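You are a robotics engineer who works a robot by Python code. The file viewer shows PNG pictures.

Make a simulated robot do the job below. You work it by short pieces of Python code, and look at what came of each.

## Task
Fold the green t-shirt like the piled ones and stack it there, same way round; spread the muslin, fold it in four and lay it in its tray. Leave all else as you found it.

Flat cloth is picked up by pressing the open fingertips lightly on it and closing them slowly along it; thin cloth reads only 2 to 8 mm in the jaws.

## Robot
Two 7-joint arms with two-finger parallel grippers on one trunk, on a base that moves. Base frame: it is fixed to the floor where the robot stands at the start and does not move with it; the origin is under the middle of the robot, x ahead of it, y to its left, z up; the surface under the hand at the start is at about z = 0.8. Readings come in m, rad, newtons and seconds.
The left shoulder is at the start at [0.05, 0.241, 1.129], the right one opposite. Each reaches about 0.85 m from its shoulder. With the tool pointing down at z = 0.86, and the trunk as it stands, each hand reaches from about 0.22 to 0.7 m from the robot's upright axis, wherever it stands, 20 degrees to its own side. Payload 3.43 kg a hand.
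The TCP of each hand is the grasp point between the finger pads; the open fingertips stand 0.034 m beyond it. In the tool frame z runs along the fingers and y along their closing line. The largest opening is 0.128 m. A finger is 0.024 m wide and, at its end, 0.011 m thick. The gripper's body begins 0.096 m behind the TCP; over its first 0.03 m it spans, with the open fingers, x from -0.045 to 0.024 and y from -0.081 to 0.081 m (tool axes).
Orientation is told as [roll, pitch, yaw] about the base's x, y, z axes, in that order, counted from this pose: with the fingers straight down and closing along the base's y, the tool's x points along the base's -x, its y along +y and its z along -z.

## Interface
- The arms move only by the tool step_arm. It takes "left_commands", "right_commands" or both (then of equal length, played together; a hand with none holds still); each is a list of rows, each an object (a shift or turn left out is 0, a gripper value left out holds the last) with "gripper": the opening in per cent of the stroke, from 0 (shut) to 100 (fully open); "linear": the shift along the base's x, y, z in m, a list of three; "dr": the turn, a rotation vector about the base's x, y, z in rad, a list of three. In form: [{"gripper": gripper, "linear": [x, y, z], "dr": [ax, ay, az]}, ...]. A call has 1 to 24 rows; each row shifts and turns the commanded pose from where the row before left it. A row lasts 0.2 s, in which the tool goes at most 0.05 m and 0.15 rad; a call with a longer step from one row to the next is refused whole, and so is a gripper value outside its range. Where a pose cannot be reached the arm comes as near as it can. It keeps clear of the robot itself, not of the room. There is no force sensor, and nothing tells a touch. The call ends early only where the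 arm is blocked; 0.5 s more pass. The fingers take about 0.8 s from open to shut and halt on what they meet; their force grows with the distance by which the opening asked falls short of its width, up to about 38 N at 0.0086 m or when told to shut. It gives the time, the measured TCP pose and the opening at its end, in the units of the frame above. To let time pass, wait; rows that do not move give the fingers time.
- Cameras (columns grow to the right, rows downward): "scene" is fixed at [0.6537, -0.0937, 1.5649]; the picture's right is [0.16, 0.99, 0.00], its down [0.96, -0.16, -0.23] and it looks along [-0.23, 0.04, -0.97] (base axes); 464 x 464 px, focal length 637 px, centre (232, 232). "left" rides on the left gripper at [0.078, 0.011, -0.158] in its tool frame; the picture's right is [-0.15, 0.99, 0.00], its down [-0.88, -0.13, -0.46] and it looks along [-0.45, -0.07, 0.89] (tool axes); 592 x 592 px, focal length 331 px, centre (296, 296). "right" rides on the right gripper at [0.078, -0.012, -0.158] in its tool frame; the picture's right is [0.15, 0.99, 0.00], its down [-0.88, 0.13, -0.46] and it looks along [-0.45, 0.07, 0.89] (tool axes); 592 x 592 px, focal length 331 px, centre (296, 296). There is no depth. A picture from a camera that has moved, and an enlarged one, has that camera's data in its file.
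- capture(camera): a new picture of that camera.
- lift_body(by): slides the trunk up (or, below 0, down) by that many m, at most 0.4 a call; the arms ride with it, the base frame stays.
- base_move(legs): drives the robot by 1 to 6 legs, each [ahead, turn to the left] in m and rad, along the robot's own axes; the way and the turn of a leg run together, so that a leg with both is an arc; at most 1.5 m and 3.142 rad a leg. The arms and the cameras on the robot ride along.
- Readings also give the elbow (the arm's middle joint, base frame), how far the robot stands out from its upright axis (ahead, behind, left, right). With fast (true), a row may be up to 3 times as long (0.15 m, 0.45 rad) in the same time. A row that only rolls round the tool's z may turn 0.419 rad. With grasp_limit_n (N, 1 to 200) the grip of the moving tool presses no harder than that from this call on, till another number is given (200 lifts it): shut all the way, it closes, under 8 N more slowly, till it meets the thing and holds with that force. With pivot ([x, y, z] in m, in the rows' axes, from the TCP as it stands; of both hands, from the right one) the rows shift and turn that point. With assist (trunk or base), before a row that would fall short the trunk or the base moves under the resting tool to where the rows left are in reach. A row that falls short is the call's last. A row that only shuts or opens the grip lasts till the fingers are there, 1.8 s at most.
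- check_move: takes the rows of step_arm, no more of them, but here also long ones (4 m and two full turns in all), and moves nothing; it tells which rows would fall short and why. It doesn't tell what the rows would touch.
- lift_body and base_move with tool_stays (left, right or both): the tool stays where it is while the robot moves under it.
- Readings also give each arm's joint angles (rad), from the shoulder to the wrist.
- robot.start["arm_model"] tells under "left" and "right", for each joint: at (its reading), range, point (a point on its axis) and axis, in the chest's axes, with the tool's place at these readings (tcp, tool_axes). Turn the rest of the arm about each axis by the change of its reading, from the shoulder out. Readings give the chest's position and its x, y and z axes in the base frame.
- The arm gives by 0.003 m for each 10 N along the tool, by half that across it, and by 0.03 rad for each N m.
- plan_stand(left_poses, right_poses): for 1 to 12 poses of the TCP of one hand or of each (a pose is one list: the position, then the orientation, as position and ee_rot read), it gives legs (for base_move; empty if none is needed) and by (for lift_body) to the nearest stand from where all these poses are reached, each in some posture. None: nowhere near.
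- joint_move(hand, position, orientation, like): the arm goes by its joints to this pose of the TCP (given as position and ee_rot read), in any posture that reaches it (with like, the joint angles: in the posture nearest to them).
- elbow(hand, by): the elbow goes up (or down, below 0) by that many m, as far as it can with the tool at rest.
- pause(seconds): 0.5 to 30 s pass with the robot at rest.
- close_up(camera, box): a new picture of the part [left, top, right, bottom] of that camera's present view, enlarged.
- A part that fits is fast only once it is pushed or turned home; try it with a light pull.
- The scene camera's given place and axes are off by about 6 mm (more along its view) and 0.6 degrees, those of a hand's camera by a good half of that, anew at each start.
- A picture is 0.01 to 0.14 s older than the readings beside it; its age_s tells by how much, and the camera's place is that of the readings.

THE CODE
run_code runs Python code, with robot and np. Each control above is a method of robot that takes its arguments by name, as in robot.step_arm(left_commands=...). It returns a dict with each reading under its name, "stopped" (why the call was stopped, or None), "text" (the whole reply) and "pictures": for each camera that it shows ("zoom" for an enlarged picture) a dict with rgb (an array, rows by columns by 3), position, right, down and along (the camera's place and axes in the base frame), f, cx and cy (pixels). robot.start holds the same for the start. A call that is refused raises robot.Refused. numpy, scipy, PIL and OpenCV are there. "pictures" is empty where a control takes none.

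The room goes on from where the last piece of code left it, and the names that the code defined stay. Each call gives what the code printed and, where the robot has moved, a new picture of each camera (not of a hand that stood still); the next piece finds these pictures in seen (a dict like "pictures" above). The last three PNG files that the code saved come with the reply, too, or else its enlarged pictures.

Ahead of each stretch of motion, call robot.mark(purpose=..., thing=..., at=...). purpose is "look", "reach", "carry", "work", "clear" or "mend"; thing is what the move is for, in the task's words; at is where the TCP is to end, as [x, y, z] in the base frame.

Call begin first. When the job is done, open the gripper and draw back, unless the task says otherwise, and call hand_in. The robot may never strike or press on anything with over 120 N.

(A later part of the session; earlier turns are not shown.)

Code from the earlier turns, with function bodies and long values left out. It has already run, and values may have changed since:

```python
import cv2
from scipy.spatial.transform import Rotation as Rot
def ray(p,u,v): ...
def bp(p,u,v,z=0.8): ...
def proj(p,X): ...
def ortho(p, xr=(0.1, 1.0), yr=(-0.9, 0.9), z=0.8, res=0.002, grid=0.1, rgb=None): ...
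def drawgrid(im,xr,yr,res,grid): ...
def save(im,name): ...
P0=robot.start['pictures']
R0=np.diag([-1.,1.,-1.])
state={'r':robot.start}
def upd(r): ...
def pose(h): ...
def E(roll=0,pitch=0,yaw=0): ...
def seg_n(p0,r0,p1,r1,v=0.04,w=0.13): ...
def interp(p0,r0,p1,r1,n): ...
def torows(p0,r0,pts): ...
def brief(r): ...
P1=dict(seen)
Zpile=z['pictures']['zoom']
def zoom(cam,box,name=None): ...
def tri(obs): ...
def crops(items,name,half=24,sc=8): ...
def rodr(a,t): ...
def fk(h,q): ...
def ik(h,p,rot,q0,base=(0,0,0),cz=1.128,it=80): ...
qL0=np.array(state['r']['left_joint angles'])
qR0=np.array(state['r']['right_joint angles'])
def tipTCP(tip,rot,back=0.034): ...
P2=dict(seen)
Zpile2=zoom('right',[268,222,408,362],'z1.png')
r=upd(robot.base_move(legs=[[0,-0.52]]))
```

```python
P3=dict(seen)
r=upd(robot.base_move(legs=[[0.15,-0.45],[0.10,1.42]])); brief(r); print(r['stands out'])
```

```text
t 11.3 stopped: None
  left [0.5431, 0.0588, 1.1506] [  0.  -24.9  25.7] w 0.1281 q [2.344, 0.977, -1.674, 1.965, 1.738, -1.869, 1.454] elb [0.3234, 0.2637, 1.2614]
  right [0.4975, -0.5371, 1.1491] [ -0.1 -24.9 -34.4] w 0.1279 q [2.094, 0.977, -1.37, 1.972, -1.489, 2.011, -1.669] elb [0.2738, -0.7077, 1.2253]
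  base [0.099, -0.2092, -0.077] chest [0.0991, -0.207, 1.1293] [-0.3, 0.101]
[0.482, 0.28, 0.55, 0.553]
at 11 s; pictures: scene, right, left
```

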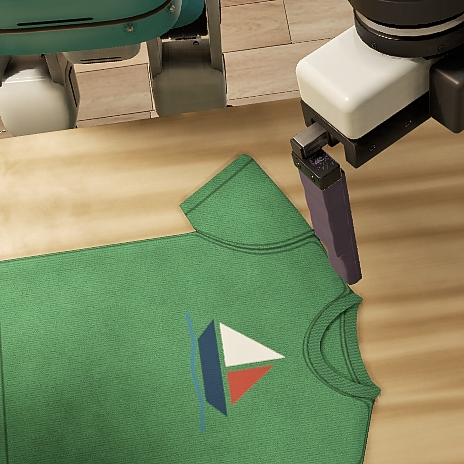

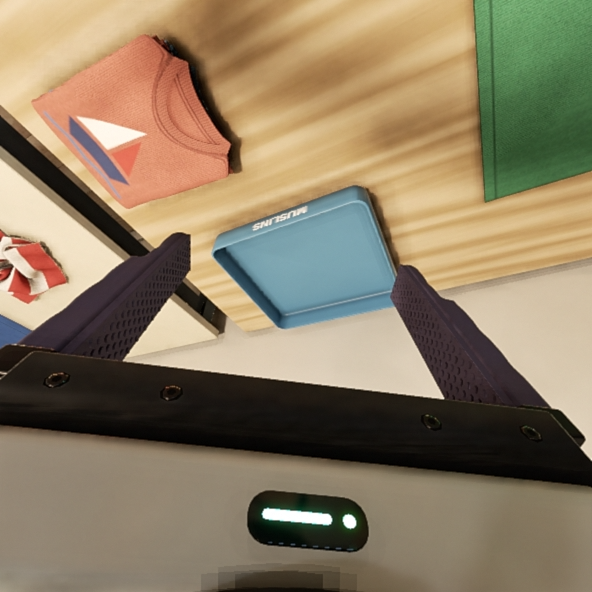

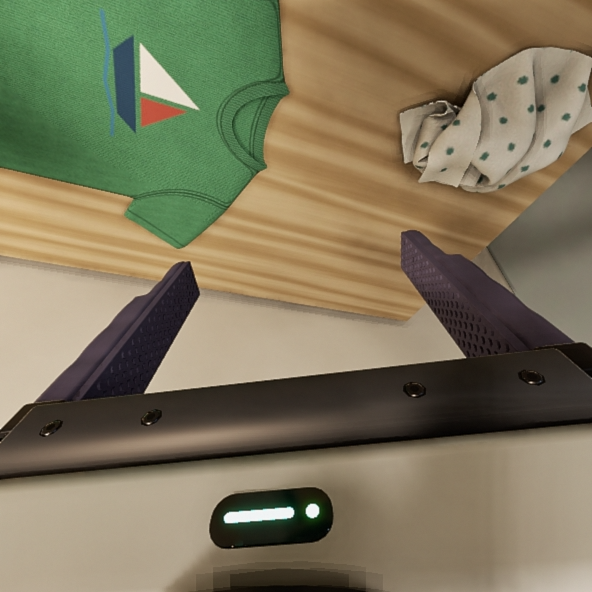

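```python
P4=dict(seen)
Zpile4=zoom('right',[20,15,250,245])
Zt4=zoom('right',[200,150,420,370])
Zm4=zoom('left',[390,25,592,227],'z1.png')
Zs4=zoom('left',[100,130,280,310])
save(ortho(Zpile4,xr=(0.3,0.66),yr=(-0.96,-0.6),res=0.0006,z=0.833,grid=0.05),'z2.png')
save(ortho(Zs4,xr=(0.7,0.95),yr=(-0.17,0.08),res=0.0004,z=0.80,grid=0.02),'z3.png')
print('sail',tri([(Zpile,216,287),(Zpile2,327,306),(P4['right'],148,134)]))
print('green sail',tri([(P0['left'],210,357),(P1['right'],561,143),(P2['left'],273,153),(P3['left'],506,47),(P4['left'],200,110)]))
print('green hemF',tri([(P1['right'],343,274),(P2['left'],119,268),(P3['left'],338,257),(P4['right'],485,202)]))
base=(0.145,-0.213,-0.10)
for h,tip,yaw,q0 in(('left',(0.855,-0.05,0.80),-30,qL0),('right',(0.775,-0.345,0.80),0,qR0)):
    for pit in range(0,30,5):
        rot=E(0,-pit,yaw); q,e,W=ik(h,tipTCP(tip,rot),rot,q0,base); print(h,pit,round(e,4),np.round(q,2))
```

```text
sail (array([ 0.4659, -0.7664,  0.8331]), [[0.5, 2.3], [-0.5, -1.3], [-0.2, -0.4]])
green sail (array([ 0.6257, -0.0232,  0.8009]), [[0.9, 1.4], [2.4, -1.5], [-0.6, 0.0], [-3.0, 0.5], [-0.1, 0.8]])
green hemF (array([ 0.7852, -0.3733,  0.7993]), [[0.4, -0.6], [0.8, 0.4], [-0.9, 1.3], [0.2, -0.9]])
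left 0 0.0263 [ 1.48  0.01 -1.81  0.04  1.82 -1.43 -0.39]
left 5 0.0074 [ 1.49  0.07 -1.76  0.13  1.79 -1.36 -0.37]
left 10 0.0001 [ 1.52  0.26 -1.77  0.51  1.77 -1.25 -0.19]
left 15 0.0002 [ 1.53  0.41 -1.78  0.77  1.73 -1.13 -0.08]
left 20 0.0 [ 1.54  0.51 -1.8   0.94  1.69 -1.01  0.  ]
left 25 0.0 [ 1.54  0.59 -1.82  1.08  1.65 -0.89  0.07]
right 0 0.0046 [ 1.47 -0.22 -1.59  0.13 -1.58  1.46 -2.89]
right 5 0.0001 [ 1.48  0.   -1.6   0.6  -1.64  1.4  -2.64]
right 10 0.0 [ 1.48  0.12 -1.62  0.85 -1.71  1.33 -2.49]
right 15 0.0001 [ 1.48  0.2  -1.64  1.03 -1.79  1.26 -2.36]
right 20 0.0 [ 1.47  0.26 -1.66  1.18 -1.89  1.2  -2.25]
right 25 0.0 [ 1.47  0.31 -1.68  1.3  -2.    1.15 -2.14]
at 11 s; pictures: z1.png, z2.png, z3.png
```

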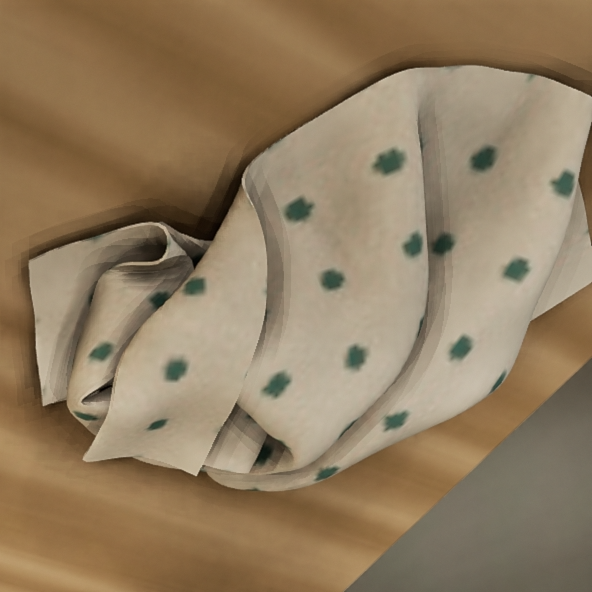

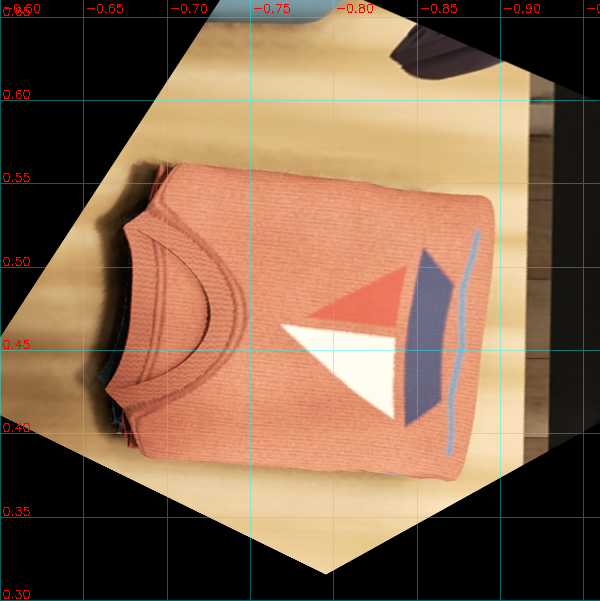

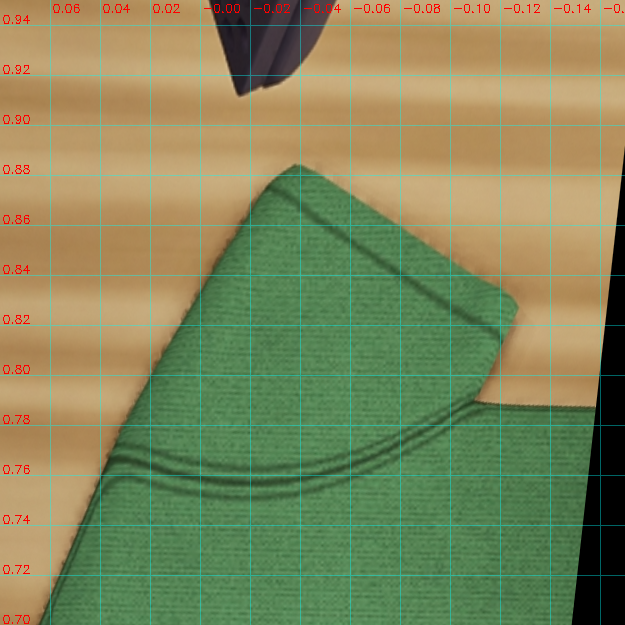

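```python
def plan(L=None,R=None,v=0.04,w=0.12,start=None):
    # L,R: lists of (pos,rot,grip or None[,v]) waypoints, played together
    hs={h:wp for h,wp in(('left',L),('right',R)) if wp}
    cur={h:(start[h] if start else pose(h)) for h in hs}; st=dict(cur); pts={h:[] for h in hs}
    for i in range(len(next(iter(hs.values())))):
        n=max(seg_n(*cur[h],hs[h][i][0],hs[h][i][1],hs[h][i][3] if len(hs[h][i])>3 else v,w) for h in hs)
        for h in hs:
            wp=hs[h][i]; g=wp[2] if len(wp)>2 else None
            pts[h]+=[(p,r_,g) for p,r_ in interp(*cur[h],wp[0],wp[1],n)]
            cur[h]=(np.array(wp[0],float),wp[1])
    return {h+'_commands':torows(*st[h],pts[h]) for h in hs}
def play(cmd,quiet=False,**kw):
    n=len(next(iter(cmd.values()))); k=int(np.ceil(n/24)); m=int(np.ceil(n/k))
    for i in range(0,n,m):
        r=upd(robot.step_arm(**{a:b[i:i+m] for a,b in cmd.items()},**kw))
        if r['stopped'] or 'short' in r['text']:
            print('!!',r['text']); break
    if not quiet: brief(r)
    return r
def check(cmd):
    n=len(next(iter(cmd.values())))
    if n>24:
        k=int(np.ceil(n/24)); c2={}
        for a,b in cmd.items():
            c2[a]=[]
            for i in range(0,n,k):
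                rr_=Rot.identity()
                for x in b[i:i+k]: rr_=Rot.from_rotvec(x.get('dr',[0,0,0]))*rr_
                c2[a].append({'linear':np.sum([x.get('linear',[0,0,0]) for x in b[i:i+k]],0).tolist(),'dr':rr_.as_rotvec().tolist()})
        cmd=c2
    t=robot.check_move(**cmd)['text']; print(n,'rows:',t); return t.startswith('every row is in reach')
def G(w): return float(np.clip(100*w/0.128,0,100))
robot.mark(purpose='reach',thing='the green t-shirt (far sleeve and far hem corner)',at=[0.853,-0.048,0.836])
r=upd(robot.base_move(legs=[[0.048,-0.03]])); brief(r)
rotL=E(0,-14,-31); rotR=E(0,-8,-2)
tipL=np.array([0.885,-0.036,0.80])+0.028*np.array([-0.53,-0.85,0])+0.013*np.array([-0.85,0.53,0])
tipR=np.array([0.772,-0.346,0.80])
gL=tipTCP(tipL,rotL); gR=tipTCP(tipR,rotR); print(gL,gR)
up=lambda z:np.array([0,0,z])
cmd=plan(L=[(gL+[-0.05,0.02,0.10],rotL,G(0.045)),(gL+up(0.03),rotL,None,0.03)],R=[(gR+[-0.03,-0.02,0.10],rotR,G(0.045)),(gR+up(0.03),rotR,None,0.03)],v=0.045)
if check(cmd): play(cmd)
```

```text
t 12.4 stopped: None
  left [0.5984, 0.0408, 1.15] [  0.1 -24.9  23.9] w 0.1281 q [2.344, 0.976, -1.674, 1.965, 1.738, -1.869, 1.454] elb [0.3832, 0.2511, 1.2604]
  right [0.5337, -0.5538, 1.1489] [ -0.1 -25.  -36.2] w 0.1279 q [2.094, 0.977, -1.37, 1.972, -1.489, 2.011, -1.669] elb [0.3061, -0.7182, 1.2245]
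  base [0.1477, -0.2099, -0.106] chest [0.1454, -0.2099, 1.1285] [-0.3, 0.101]
[ 0.8520595  -0.04867363  0.83299005] [ 0.767271   -0.34583486  0.83366911]
12 rows: every row is in reach
t 15.4 stopped: None
  left [0.8488, -0.0489, 0.8644] [ -0.1 -14.  -30.7] w 0.0446 q [1.555, 0.401, -1.698, 0.752, 1.681, -1.227, -0.086] elb [0.526, 0.0969, 1.122]
  right [0.7653, -0.342, 0.8634] [-0.1 -8.1 -1.9] w 0.045 q [1.569, 0.091, -1.71, 0.819, -1.566, 1.358, -2.477] elb [0.4767, -0.4931, 1.1282]
  base [0.1479, -0.2099, -0.106] chest [0.1452, -0.2099, 1.129] [-0.3, 0.101]
at 15 s; pictures: scene, right, left
```

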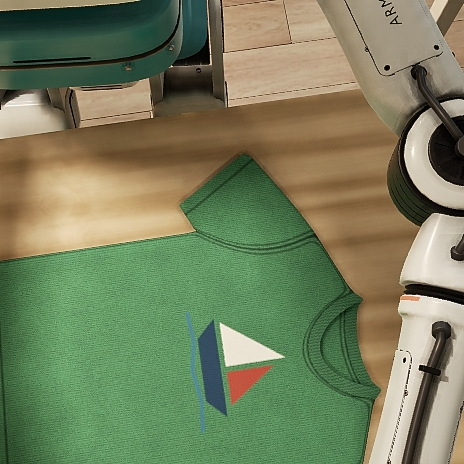

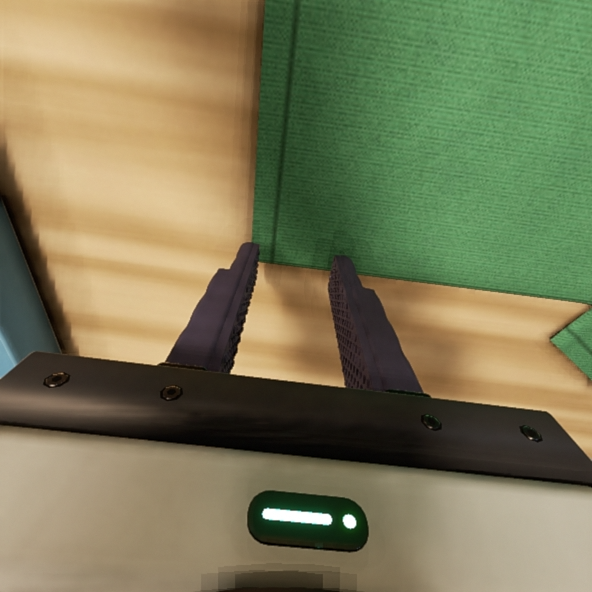

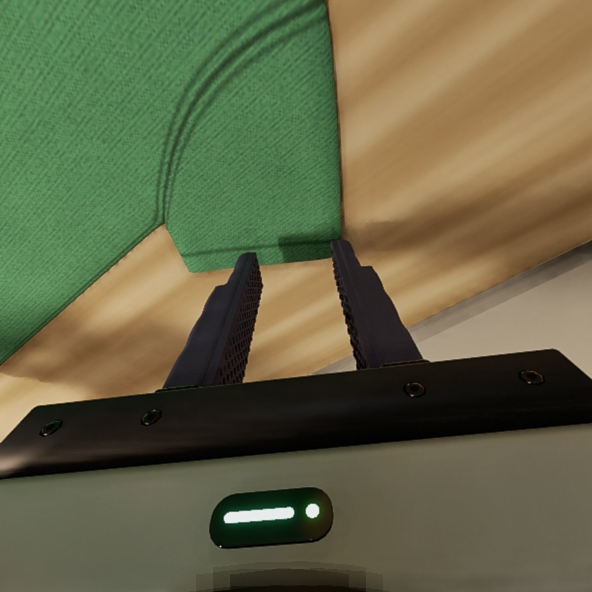

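```python
def tips(p,rot,w):
    Rm=rot.as_matrix()@R0; out=[]
    for s in(-1,1):
        out.append(np.array([p+Rm@np.array([a,s*(w/2+b),0.034]) for a,b in((-0.012,0),(0.012,0),(0.012,0.011),(-0.012,0.011))]))
    return out
def o2px(X,xr,yr,res): 
    X=np.atleast_2d(X); return np.stack([(yr[1]-X[:,1])/res,(xr[1]-X[:,0])/res],-1)
def foot(pic,p,rot,w,z=0.80,half=0.06,res=0.00025,grid=0.02,c=None):
    T=tips(p,rot,w); c=np.mean(np.vstack(T),0) if c is None else c
    xr=(c[0]-half,c[0]+half); yr=(c[1]-half,c[1]+half)
    im=ortho(pic,xr,yr,z,res,grid)
    for t in T: cv2.polylines(im,[o2px(t,xr,yr,res).astype(np.int32)],True,(255,0,255),1)
    return im[:int(2*half/res),:int(2*half/res)]
P5=dict(seen)
save(np.hstack([foot(P5['left'],gL,rotL,0.045),foot(P5['right'],gR,rotR,0.045)]),'f.png')
print(tri([(P5['left'],163,224),(P4['left'],135,198),(P2['left'],251,246)]), tri([(P5['left'],189,272),(P4['left'],123,215),(P2['left'],248,262)]))
print(tri([(P5['right'],551,341),(P5['left'],189,272)]))
```

```text
(array([ 0.7881, -0.1078,  0.8038]), [[0.2, -1.7], [-0.4, 1.4], [-0.4, -0.7]]) (array([ 0.824 , -0.1254,  0.8067]), [[-0.3, 0.9], [0.6, 0.8], [-0.5, -0.8]])
(array([ 0.8255, -0.1275,  0.8034]), [[0.4, -0.9], [0.5, 1.0]])
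at 15 s; pictures: f.png
```

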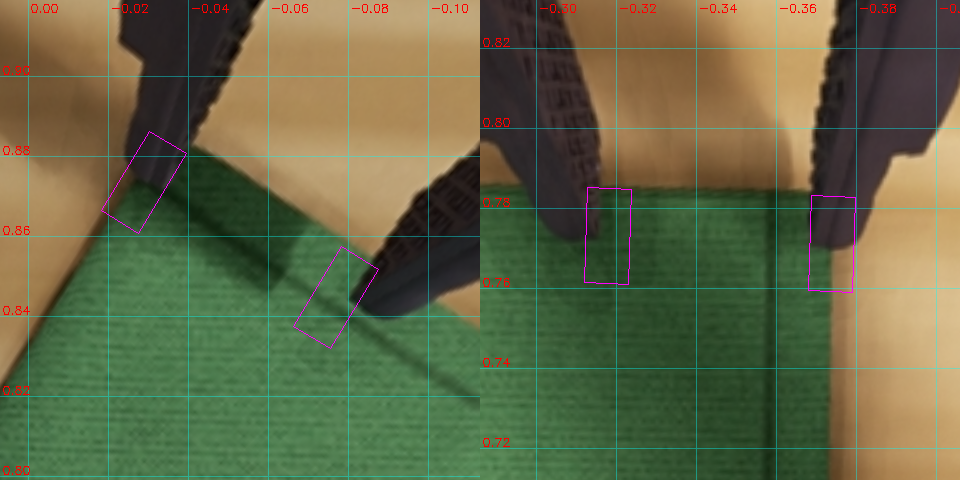

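```python
def lowest(h):
    p,rot=pose(h); return min(t[:,2].min() for t in tips(p,rot,state['r'][h+'_width']))
def ztouch(rot,w,zs): return zs-min(t[:,2].min() for t in tips(np.zeros(3),rot,w))
gL2=gL+0.003*np.array([-0.53,-0.85,0]); gR2=gR+[0,0.003,0]
gL2[2]=ztouch(rotL,0.045,0.803); gR2[2]=ztouch(rotR,0.045,0.803)
play(plan(L=[(gL2,rotL)],R=[(gR2,rotR)],v=0.012)); print(gL2,gR2,lowest('left'),lowest('right'))
def rel(L=None,R=None,n=1,gl=None,gr=None,quiet=True,**kw):
    cmd={}
    for h,d,g in(('left',L,gl),('right',R,gr)):
        if d is None and g is None: continue
        d=np.zeros(3) if d is None else np.array(d,float)
        cmd[h+'_commands']=[dict(linear=(d/n).tolist(),**({} if g is None else {'gripper':g})) for i in range(n)]
    return play(cmd,quiet=quiet,**kw)
r=rel([0,0,-0.003],[0,0,-0.003]); print(r['left_position'],r['right_position'],lowest('left'),lowest('right'))
```

```text
t 16.5 stopped: None
  left [0.8542, -0.0512, 0.8394] [  0.  -14.  -31.2] w 0.0446 q [1.524, 0.356, -1.742, 0.675, 1.723, -1.178, -0.133] elb [0.5284, 0.0831, 1.1122]
  right [0.7686, -0.346, 0.8395] [-0.1 -8.1 -1.9] w 0.045 q [1.529, 0.079, -1.721, 0.782, -1.578, 1.321, -2.498] elb [0.4756, -0.4925, 1.1126]
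  base [0.148, -0.2099, -0.106] chest [0.1451, -0.2099, 1.1287] [-0.3, 0.101]
[ 0.8504695  -0.05122363  0.83889312] [ 0.767271   -0.34283486  0.83833919] 0.8035046550534676 0.80407767491362
[0.8529, -0.0515, 0.838] [0.7684, -0.347, 0.8377] 0.802097937382946 0.802383182372024
at 17 s; pictures: scene, right, left
```

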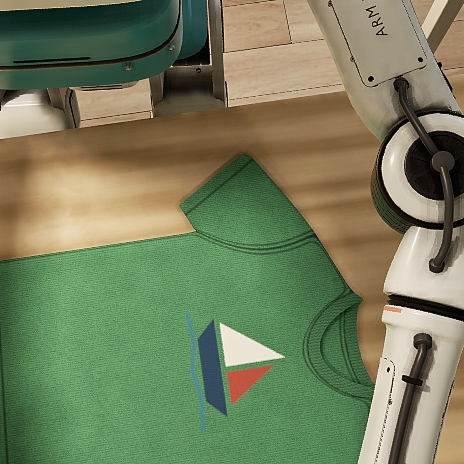

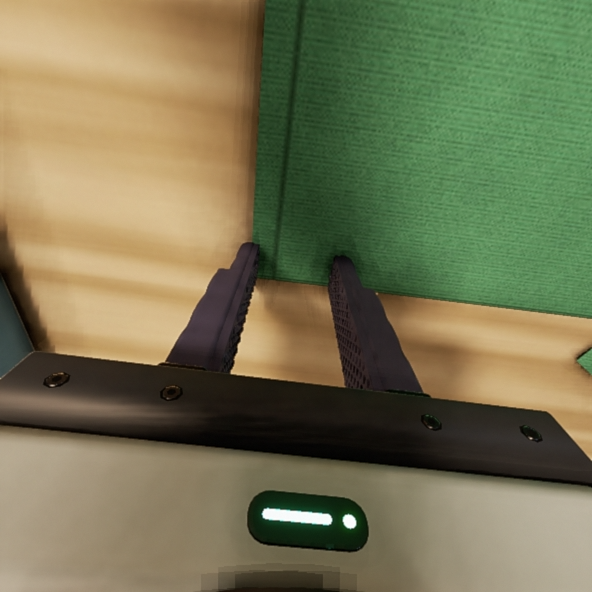

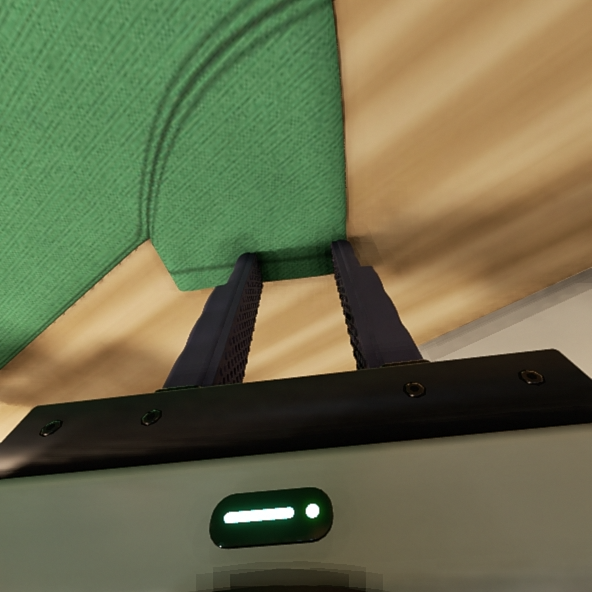

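```python
r=rel([0,0,-0.0025],[0,0,-0.0025]); print(r['left_position'],r['right_position'],r['left_ee_rot'],r['right_ee_rot'],lowest('left'),lowest('right'))
za=zoom('left',[220,200,380,360]); zb=zoom('right',[215,200,375,360]); save(np.hstack([za['rgb'],zb['rgb']]),'z.png')
```

```text
[0.8529, -0.0515, 0.8377] [0.7685, -0.3468, 0.8372] [-0.002, -0.249, -0.543] [-0.002, -0.136, -0.035] 0.801726883254349 0.8018209572232049
at 17 s; pictures: scene, z.png
```

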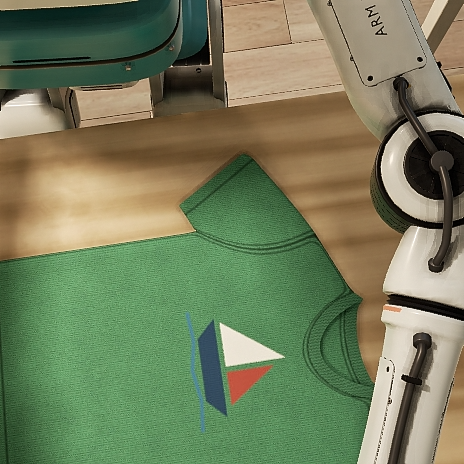

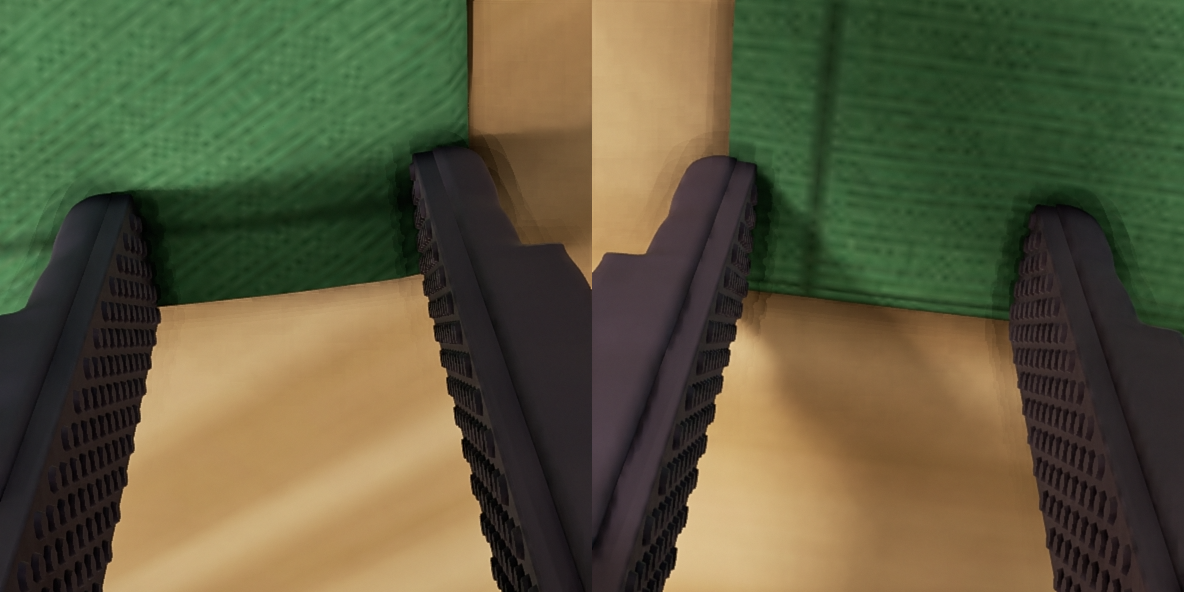

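```python
def closeslow(hands,w0=0.045,n=6,rise=0.0):
    gs=[G(w0*(1-(i+1)/n)) for i in range(n)]
    return play({h+'_commands':[dict(gripper=g,linear=[0,0,rise/n]) for g in gs] for h in hands})
robot.mark(purpose='reach',thing='the green t-shirt (pinch sleeve and hem corner)',at=[0.853,-0.051,0.838])
r=closeslow(['left','right'],rise=0.0015)
za=zoom('left',[200,170,400,370]); zb=zoom('right',[195,170,395,370]); save(np.hstack([za['rgb'],zb['rgb']]),'z.png')
```

```text
t 21.2 stopped: None
  left [0.8533, -0.0534, 0.8386] [  0.  -14.2 -31. ] w 0.0037 q [1.518, 0.358, -1.737, 0.679, 1.716, -1.173, -0.127] elb [0.5237, 0.079, 1.1121]
  right [0.7687, -0.3466, 0.8374] [ 0.3 -8.2 -1.9] w 0.0035 q [1.524, 0.079, -1.719, 0.775, -1.576, 1.312, -2.505] elb [0.4766, -0.4921, 1.1125]
  base [0.148, -0.2099, -0.106] chest [0.1459, -0.2105, 1.1286] [-0.3, 0.101]
at 21 s; pictures: scene, right, left, z.png
```

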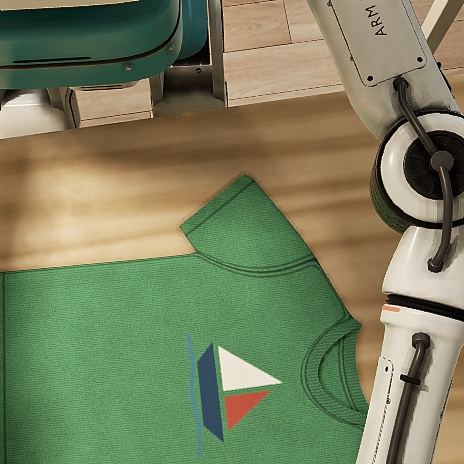

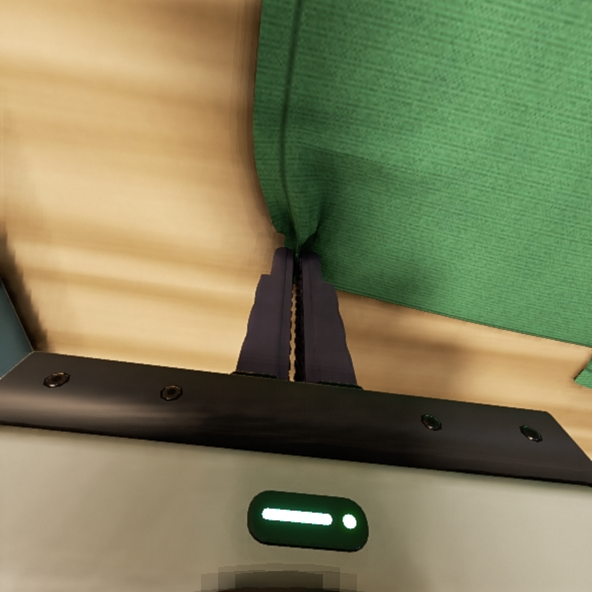

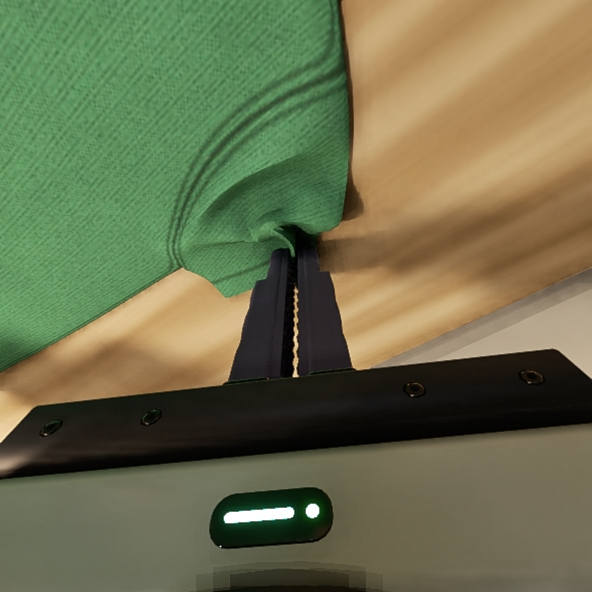

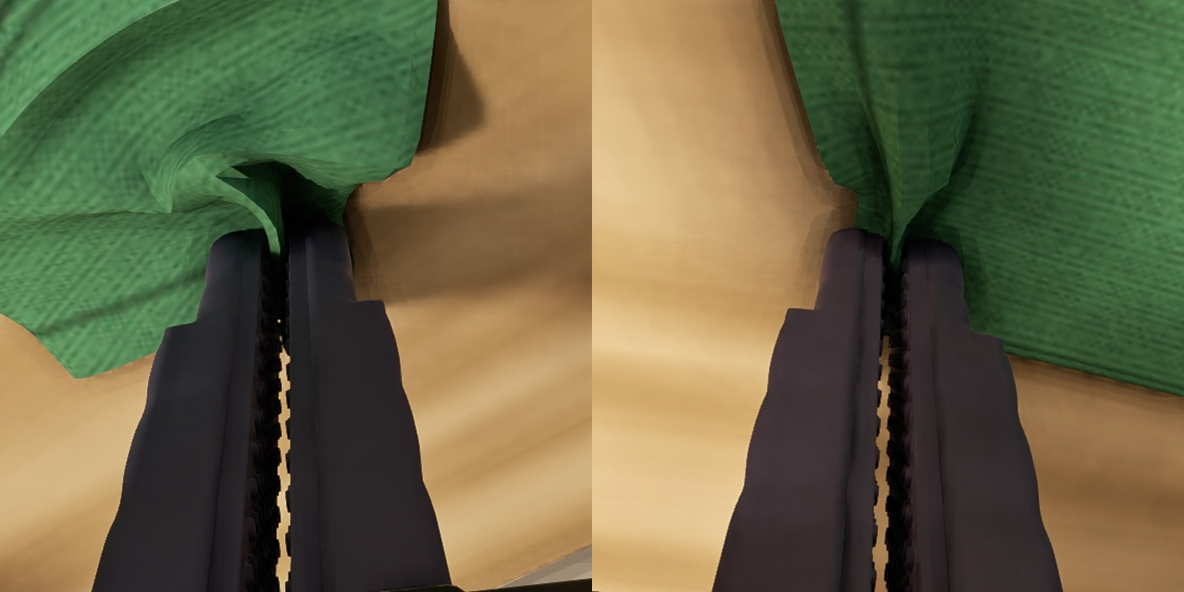

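```python
P6=dict(seen)
xr=(0.3,0.95); yr=(-0.45,0.15)
save(np.hstack([ortho(P6[c],xr,yr,0.803,0.0012,0.05) for c in('scene','left','right')]),'o.png')
for n,a,b in(('sail',(286,357.5),(283,382)),('slvN',(245,154),(246,174)),('armpitN',(195,232),(196,252))):
    print(n,np.round(bp(P0['scene'],*a,0.803),3),np.round(bp(P6['scene'],*b,0.803),3))
```

```text
sail [ 0.632 -0.026  0.803] [ 0.659 -0.035  0.803]
slvN [ 0.375 -0.032  0.803] [ 0.402 -0.035  0.803]
armpitN [ 0.465 -0.109  0.803] [ 0.49  -0.112  0.803]
at 21 s; pictures: o.png
```

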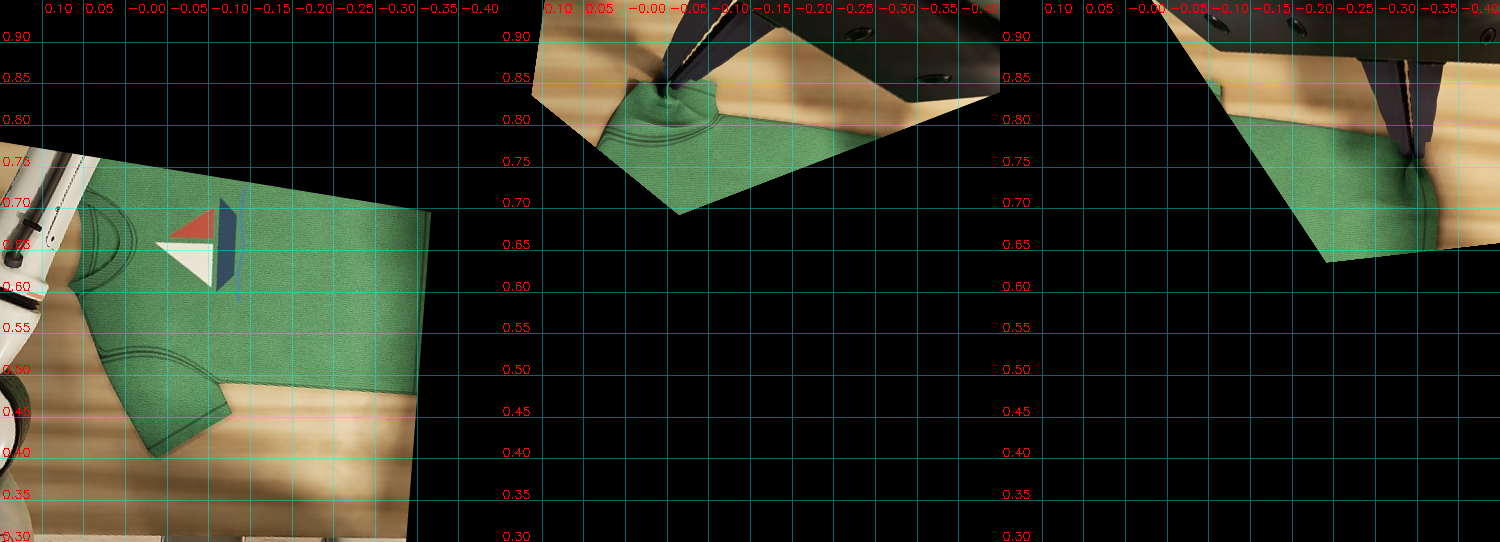

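```python
CM={}
def sync(*hs):
    for h in hs or('left','right'): CM[h]=pose(h)
def go(L=None,R=None,v=0.04,w=0.12,chk=True,quiet=False,**kw):
    cmd=plan(L,R,v,w,start=CM)
    if chk and not check(cmd): return None
    r=play(cmd,quiet=quiet,**kw)
    for h,wp in(('left',L),('right',R)):
        if wp: CM[h]=(np.array(wp[-1][0],float),wp[-1][1])
    if r['stopped'] or 'short' in r['text']: sync()
    return r
def T(tip,rot,g=None,v=None):
    o=(tipTCP(tip,rot),rot,g); return o if v is None else o+(v,)
def tipof(h):
    p,rot=pose(h); return p+rot.apply([0,0,-0.034])
Ry=lambda d:Rot.from_euler('y',d,degrees=True)
Rx=lambda d:Rot.from_euler('x',d,degrees=True)
Rz=lambda d:Rot.from_euler('z',d,degrees=True)
CM['left']=(np.array([0.853,-0.052,0.836]),rotL); CM['right']=(np.array([0.7686,-0.3465,0.8355]),rotR)
robot.mark(purpose='work',thing='the green t-shirt (turn it face down)',at=[0.75,-0.05,1.33])
r=go(L=[T((0.853,-0.056,0.85),Ry(-5)*rotL),T((0.82,-0.056,0.99),Ry(-22)*rotL)],R=[T((0.772,-0.347,0.835),Ry(-5)*rotR),T((0.765,-0.347,0.925),Ry(-22)*rotR)],v=0.025)
```

```text
8 rows: every row is in reach
t 23.3 stopped: None
  left [0.801, -0.0504, 1.0162] [ 13.3 -32.4 -36.6] w 0.0037 q [1.892, 0.77, -1.78, 1.576, 1.398, -1.122, 0.41] elb [0.4649, 0.2, 1.1995]
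  right [0.7497, -0.3478, 0.9562] [  1.5 -29.7  -2.6] w 0.0033 q [1.758, 0.386, -1.735, 1.491, -1.841, 1.215, -2.03] elb [0.4476, -0.5848, 1.1802]
  base [0.148, -0.2099, -0.106] chest [0.1452, -0.2108, 1.1302] [-0.3, 0.101]
at 23 s; pictures: scene, right, left
```

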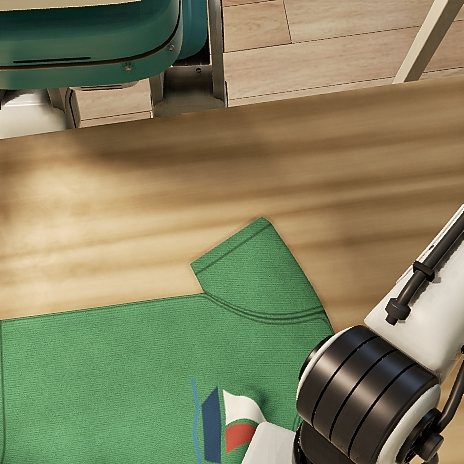

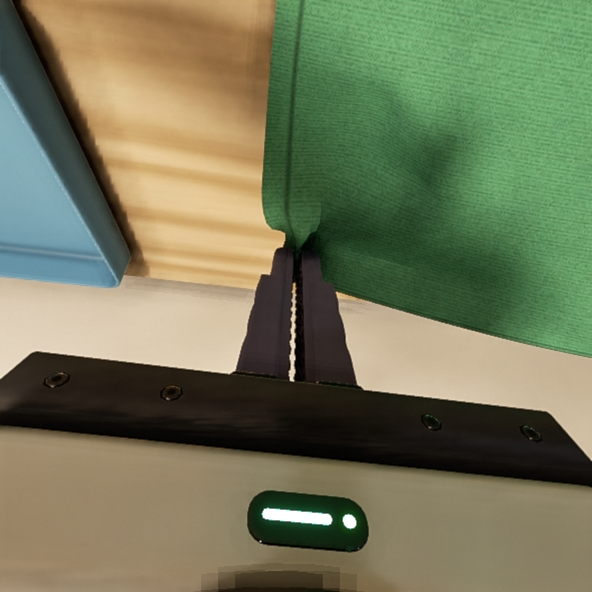

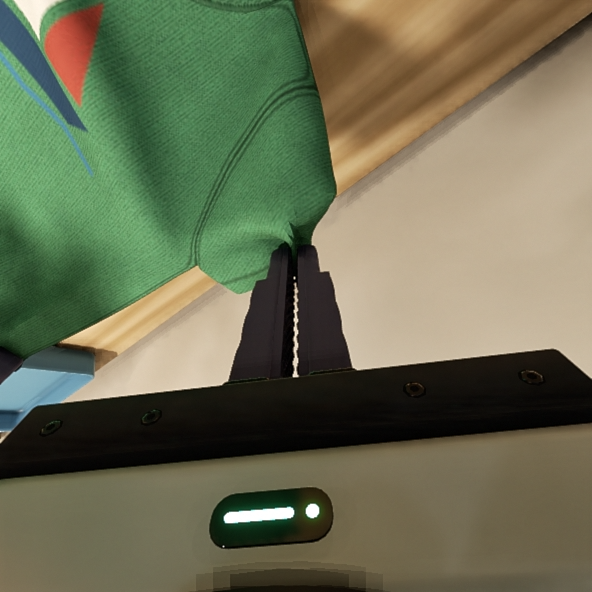

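```python
r=go(L=[T((0.77,-0.054,1.17),Ry(-40)*rotL),T((0.77,-0.052,1.32),Ry(-52)*rotL)],R=[T((0.765,-0.349,1.085),Ry(-42)*rotR),T((0.77,-0.351,1.235),Ry(-55)*rotR)],v=0.03)
```

```text
12 rows: every row is in reach
t 26.7 stopped: None
  left [0.7437, -0.0459, 1.3366] [ 43.  -53.5 -57.2] w 0.0037 q [2.351, 0.799, -1.567, 1.658, 1.33, -1.33, 0.4] elb [0.4048, 0.2136, 1.2902]
  right [0.7416, -0.3496, 1.2523] [  3.9 -62.7  -4.4] w 0.0033 q [2.162, 0.483, -1.573, 1.658, -2.005, 1.293, -1.944] elb [0.3905, -0.6083, 1.2876]
  base [0.148, -0.2099, -0.106] chest [0.1464, -0.2103, 1.1276] [-0.3, 0.101]
at 27 s; pictures: scene, right, left
```

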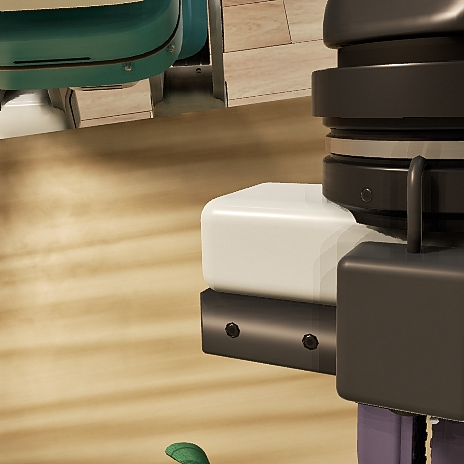

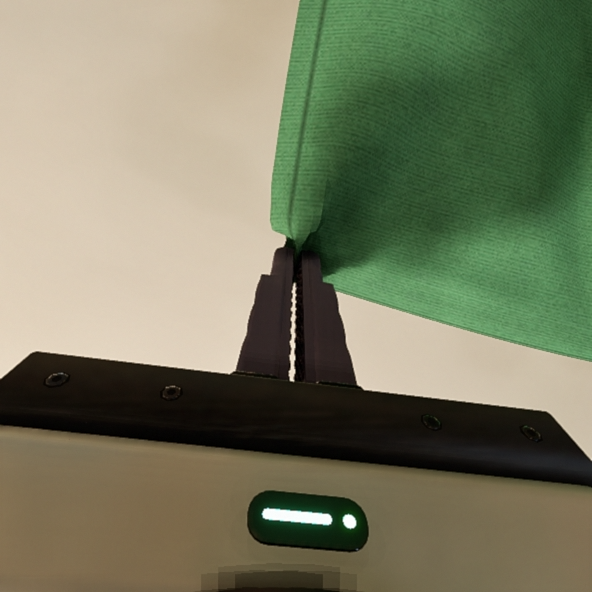

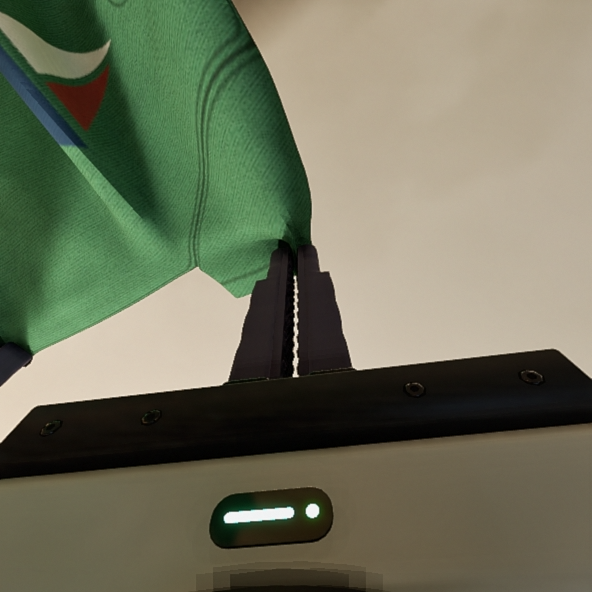

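```python
P7=dict(seen)
za=zoom('scene',[140,384,240,464],'z1.png')
print(bp(P7['scene'],166,449,0.80),bp(P7['scene'],166,449,0.9),bp(P7['scene'],166,449,1.0))
# front view of the hanging plane from the left camera
def planeview(p,x0,yr=(-0.45,0.15),zr=(0.8,1.4),res=0.001):
    ys=np.arange(yr[1],yr[0],-res); zs=np.arange(zr[1],zr[0],-res); ZZ,YY=np.meshgrid(zs,ys,indexing='ij')
    uv=proj(p,np.stack([np.full_like(ZZ,x0),YY,ZZ],-1)).astype(np.float32)
    return drawgrid(cv2.remap(np.ascontiguousarray(p['rgb']),uv[...,0],uv[...,1],cv2.INTER_LINEAR),zr,yr,res,0.05)
save(np.hstack([planeview(P7['left'],0.77),planeview(P7['right'],0.77)]),'o.png')
```

```text
[ 0.71125438 -0.17936518  0.8       ] [ 0.70372995 -0.16816565  0.9       ] [ 0.69620552 -0.15696612  1.        ]
at 29 s; pictures: z1.png, o.png
```

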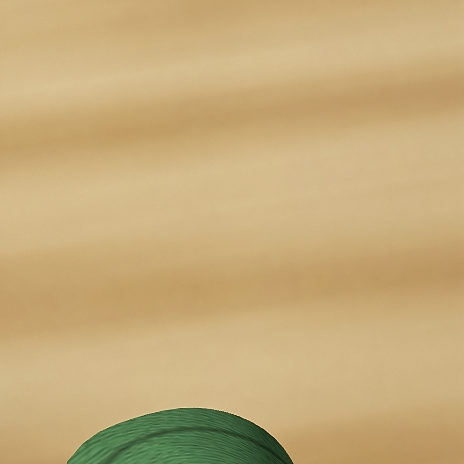

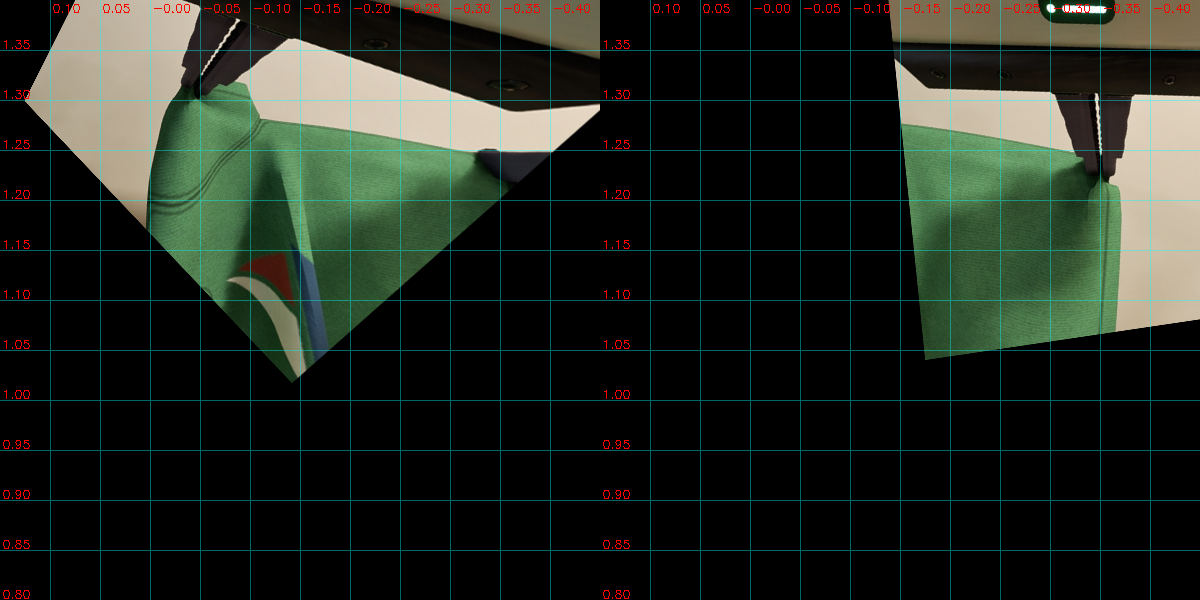

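```python
def curbase():
    r=state['r']; c=r['chest position']; return (c[0],c[1],r['robot x, y, heading'][2])
def ikpath(h,wps,base=None,q0=None,cz=1.128,verbose=True):
    base=base or curbase(); q=np.array(q0 if q0 is not None else state['r'][h+'_joint angles']); out=[]
    for wp in wps:
        q,e,W=ik(h,wp[0],wp[1],q,base,cz,it=200); out.append((q.copy(),e,W))
        if verbose: print(' ',h,np.round(wp[0],2),'err %.3f'%e,np.round(q,2),'elb',np.round(W[3],2),'wr',np.round(W[5],2))
    return out
for name,(ln,rn) in dict(Lnear=(0.485,0.635),Rnear=(0.635,0.485)).items():
    print(name)
    for h,x,q0 in(('left',ln,qL0),('right',rn,qR0)):
        pit=-22 if x<0.5 else 0
        ikpath(h,[T((x,y,z),Rx(ro)*E(0,pit,0)) for y,z,ro in((-0.35,0.80,0),(-0.15,1.0,0),(0.06,0.82,0))],q0=q0)
```

```text
Lnear
  left [ 0.47 -0.35  0.83] err 0.000 [ 1.78 -0.27 -1.95  1.78  1.35 -1.32  2.21] elb [ 0.5  -0.11  1.18] wr [ 0.38 -0.35  1.05]
  left [ 0.47 -0.15  1.03] err 0.000 [ 2.19  0.53 -1.59  2.37  1.8  -1.53  1.93] elb [0.46 0.14 1.29] wr [ 0.38 -0.15  1.25]
  left [0.47 0.06 0.85] err 0.040 [ 1.74  1.53 -2.02  2.51  1.09 -1.26  1.16] elb [0.29 0.33 1.12] wr [0.44 0.07 1.07]
  right [ 0.64 -0.35  0.83] err 0.000 [ 1.5   0.39 -1.65  1.47 -1.63  1.46 -2.17] elb [ 0.45 -0.59  1.1 ] wr [ 0.63 -0.35  1.07]
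  right [ 0.64 -0.15  1.03] err 0.000 [ 1.83 -0.25 -1.45  0.84 -1.42  1.78 -2.13] elb [ 0.46 -0.39  1.21] wr [ 0.63 -0.15  1.27]
  right [0.64 0.06 0.85] err 0.112 [ 1.56 -0.4  -1.77  0.91 -1.48  1.18 -1.86] elb [ 0.46 -0.35  1.08] wr [ 0.6  -0.08  1.08]
Rnear
  left [ 0.64 -0.35  0.83] err 0.000 [ 1.58 -0.18 -1.83  0.95  1.73 -1.37  1.22] elb [ 0.51 -0.08  1.13] wr [ 0.63 -0.35  1.07]
  left [ 0.64 -0.15  1.03] err 0.000 [ 1.97  0.46 -1.68  1.52  1.92 -1.66  1.16] elb [0.5  0.12 1.24] wr [ 0.63 -0.15  1.27]
  left [0.64 0.06 0.85] err 0.000 [ 1.72  1.04 -1.88  1.77  1.61 -1.38  0.82] elb [0.42 0.26 1.15] wr [0.63 0.06 1.09]
  right [ 0.47 -0.35  0.83] err 0.000 [ 1.48  0.61 -1.83  2.43 -2.24  1.5  -1.36] elb [ 0.41 -0.65  1.1 ] wr [ 0.38 -0.35  1.05]
  right [ 0.47 -0.15  1.03] err 0.000 [ 1.82 -0.11 -1.33  1.88 -1.64  1.82 -1.28] elb [ 0.47 -0.43  1.21] wr [ 0.38 -0.15  1.25]
  right [0.47 0.06 0.85] err 0.109 [ 1.34 -0.4  -1.65  1.44 -2.11  1.57 -1.25] elb [ 0.43 -0.34  1.  ] wr [ 0.42 -0.05  1.06]
at 29 s; pictures: none, as the robot has not moved
```

```python
robot.mark(purpose='work',thing='the green t-shirt (lay it face down)',at=[0.44,-0.05,0.94])
r=go(L=[T((0.90,-0.05,1.315),Ry(-52)*rotL),T((0.85,-0.05,1.27),Ry(-52)*rotL),T((0.66,-0.05,1.125),Ry(-48)*rotL)],
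     R=[T((0.90,-0.354,1.255),Ry(-55)*rotR),T((0.85,-0.354,1.21),Ry(-55)*rotR),T((0.665,-0.354,1.065),Ry(-50)*rotR)],v=0.025)
```

```text
19 rows: every row is in reach
t 33.7 stopped: None
  left [0.631, -0.0451, 1.1387] [ 37.5 -51.5 -53.3] w 0.0037 q [2.211, 1.124, -1.672, 2.449, 1.094, -1.372, 0.897] elb [0.372, 0.2798, 1.2183]
  right [0.6364, -0.3544, 1.0854] [  3.1 -57.8  -3.8] w 0.0033 q [2.011, 0.639, -1.705, 2.258, -2.232, 1.422, -1.489] elb [0.3872, -0.6483, 1.2352]
  base [0.148, -0.2099, -0.106] chest [0.1462, -0.2104, 1.1281] [-0.3, 0.101]
at 34 s; pictures: scene, right, left
```

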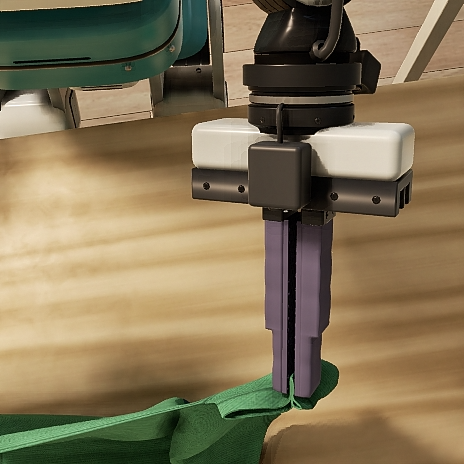

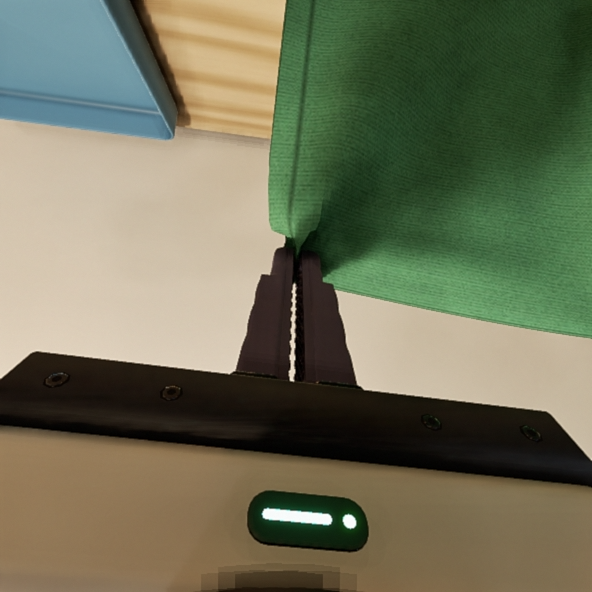

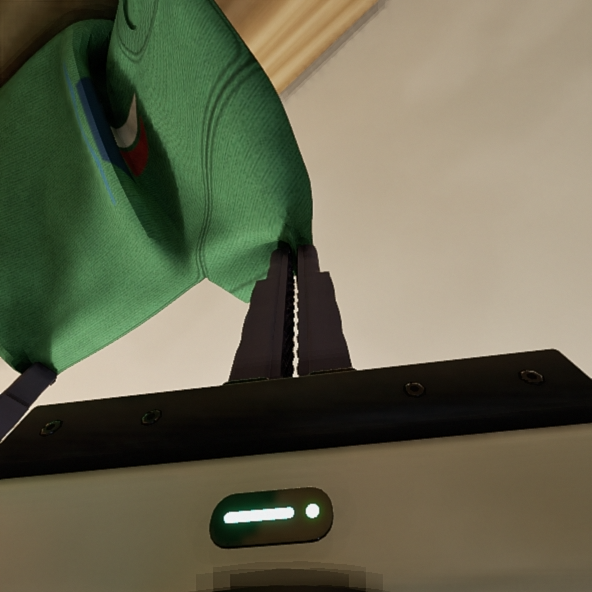

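```python
P8=dict(seen)
za=zoom('left',[0,0,300,300],'z1.png'); zb=zoom('scene',[100,330,350,464],'z2.png')
```

```text
at 35 s; pictures: z1.png, z2.png
```

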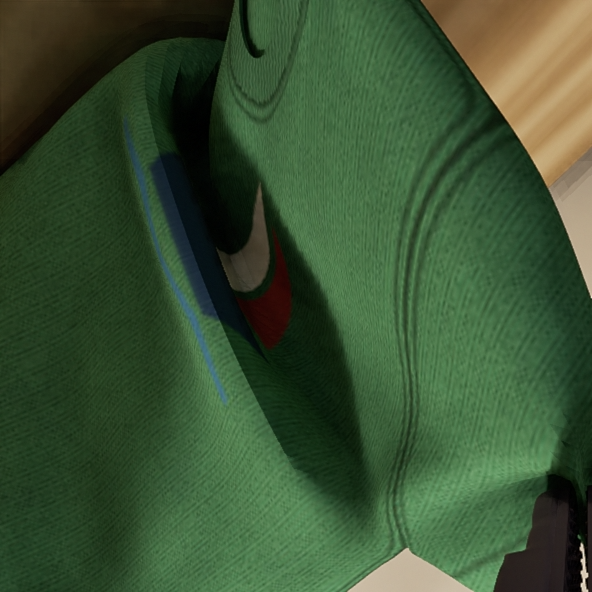

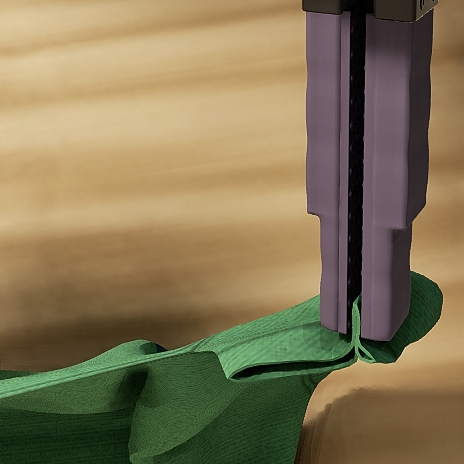

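```python
r=go(L=[T((0.63,-0.078,1.11),Ry(-42)*rotL),T((0.50,-0.078,0.985),Ry(-18)*rotL)],
     R=[T((0.64,-0.345,1.04),Ry(-45)*rotR),T((0.52,-0.345,0.915),Ry(-22)*rotR)],v=0.02,w=0.08)
```

```text
12 rows: left hand would fall short: row 6, 7, 8, 9, 10, 11, 12 (row 6: joint 4 at its end (1 is at the shoulder); short by 0.009 m and 0.017 rad; the last pose is in reach with the trunk moved by -0.1 m; with assist the robot looks for a place from which the rows are in reach)
at 35 s; pictures: scene
```

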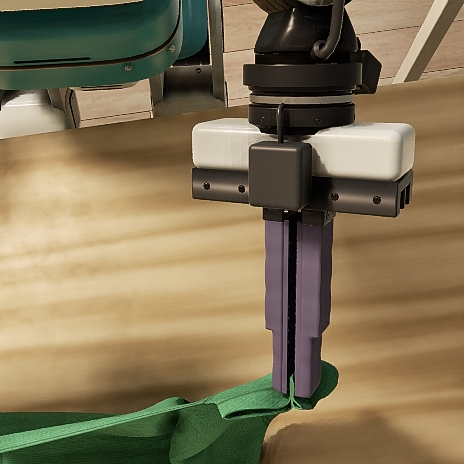

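```python
r=go(L=[T((0.63,-0.078,1.11),Ry(-30)*rotL),T((0.51,-0.078,0.99),Ry(2)*rotL)],
     R=[T((0.64,-0.345,1.04),Ry(-38)*rotR),T((0.53,-0.345,0.92),Ry(-12)*rotR)],v=0.022,w=0.09)
```

```text
11 rows: every row is in reach
t 37.6 stopped: None
  left [0.5037, -0.0741, 1.0228] [ -0.9 -12.5 -31. ] w 0.0036 q [2.124, 0.974, -1.665, 2.325, 1.885, -1.482, 0.915] elb [0.4118, 0.2491, 1.228]
  right [0.5172, -0.3445, 0.9533] [  0.4 -19.7  -2.1] w 0.0033 q [1.862, 0.599, -1.681, 2.265, -1.695, 1.464, -1.532] elb [0.4062, -0.6399, 1.2001]
  base [0.148, -0.2099, -0.106] chest [0.1465, -0.2109, 1.1291] [-0.3, 0.101]
at 38 s; pictures: scene, right, left
```

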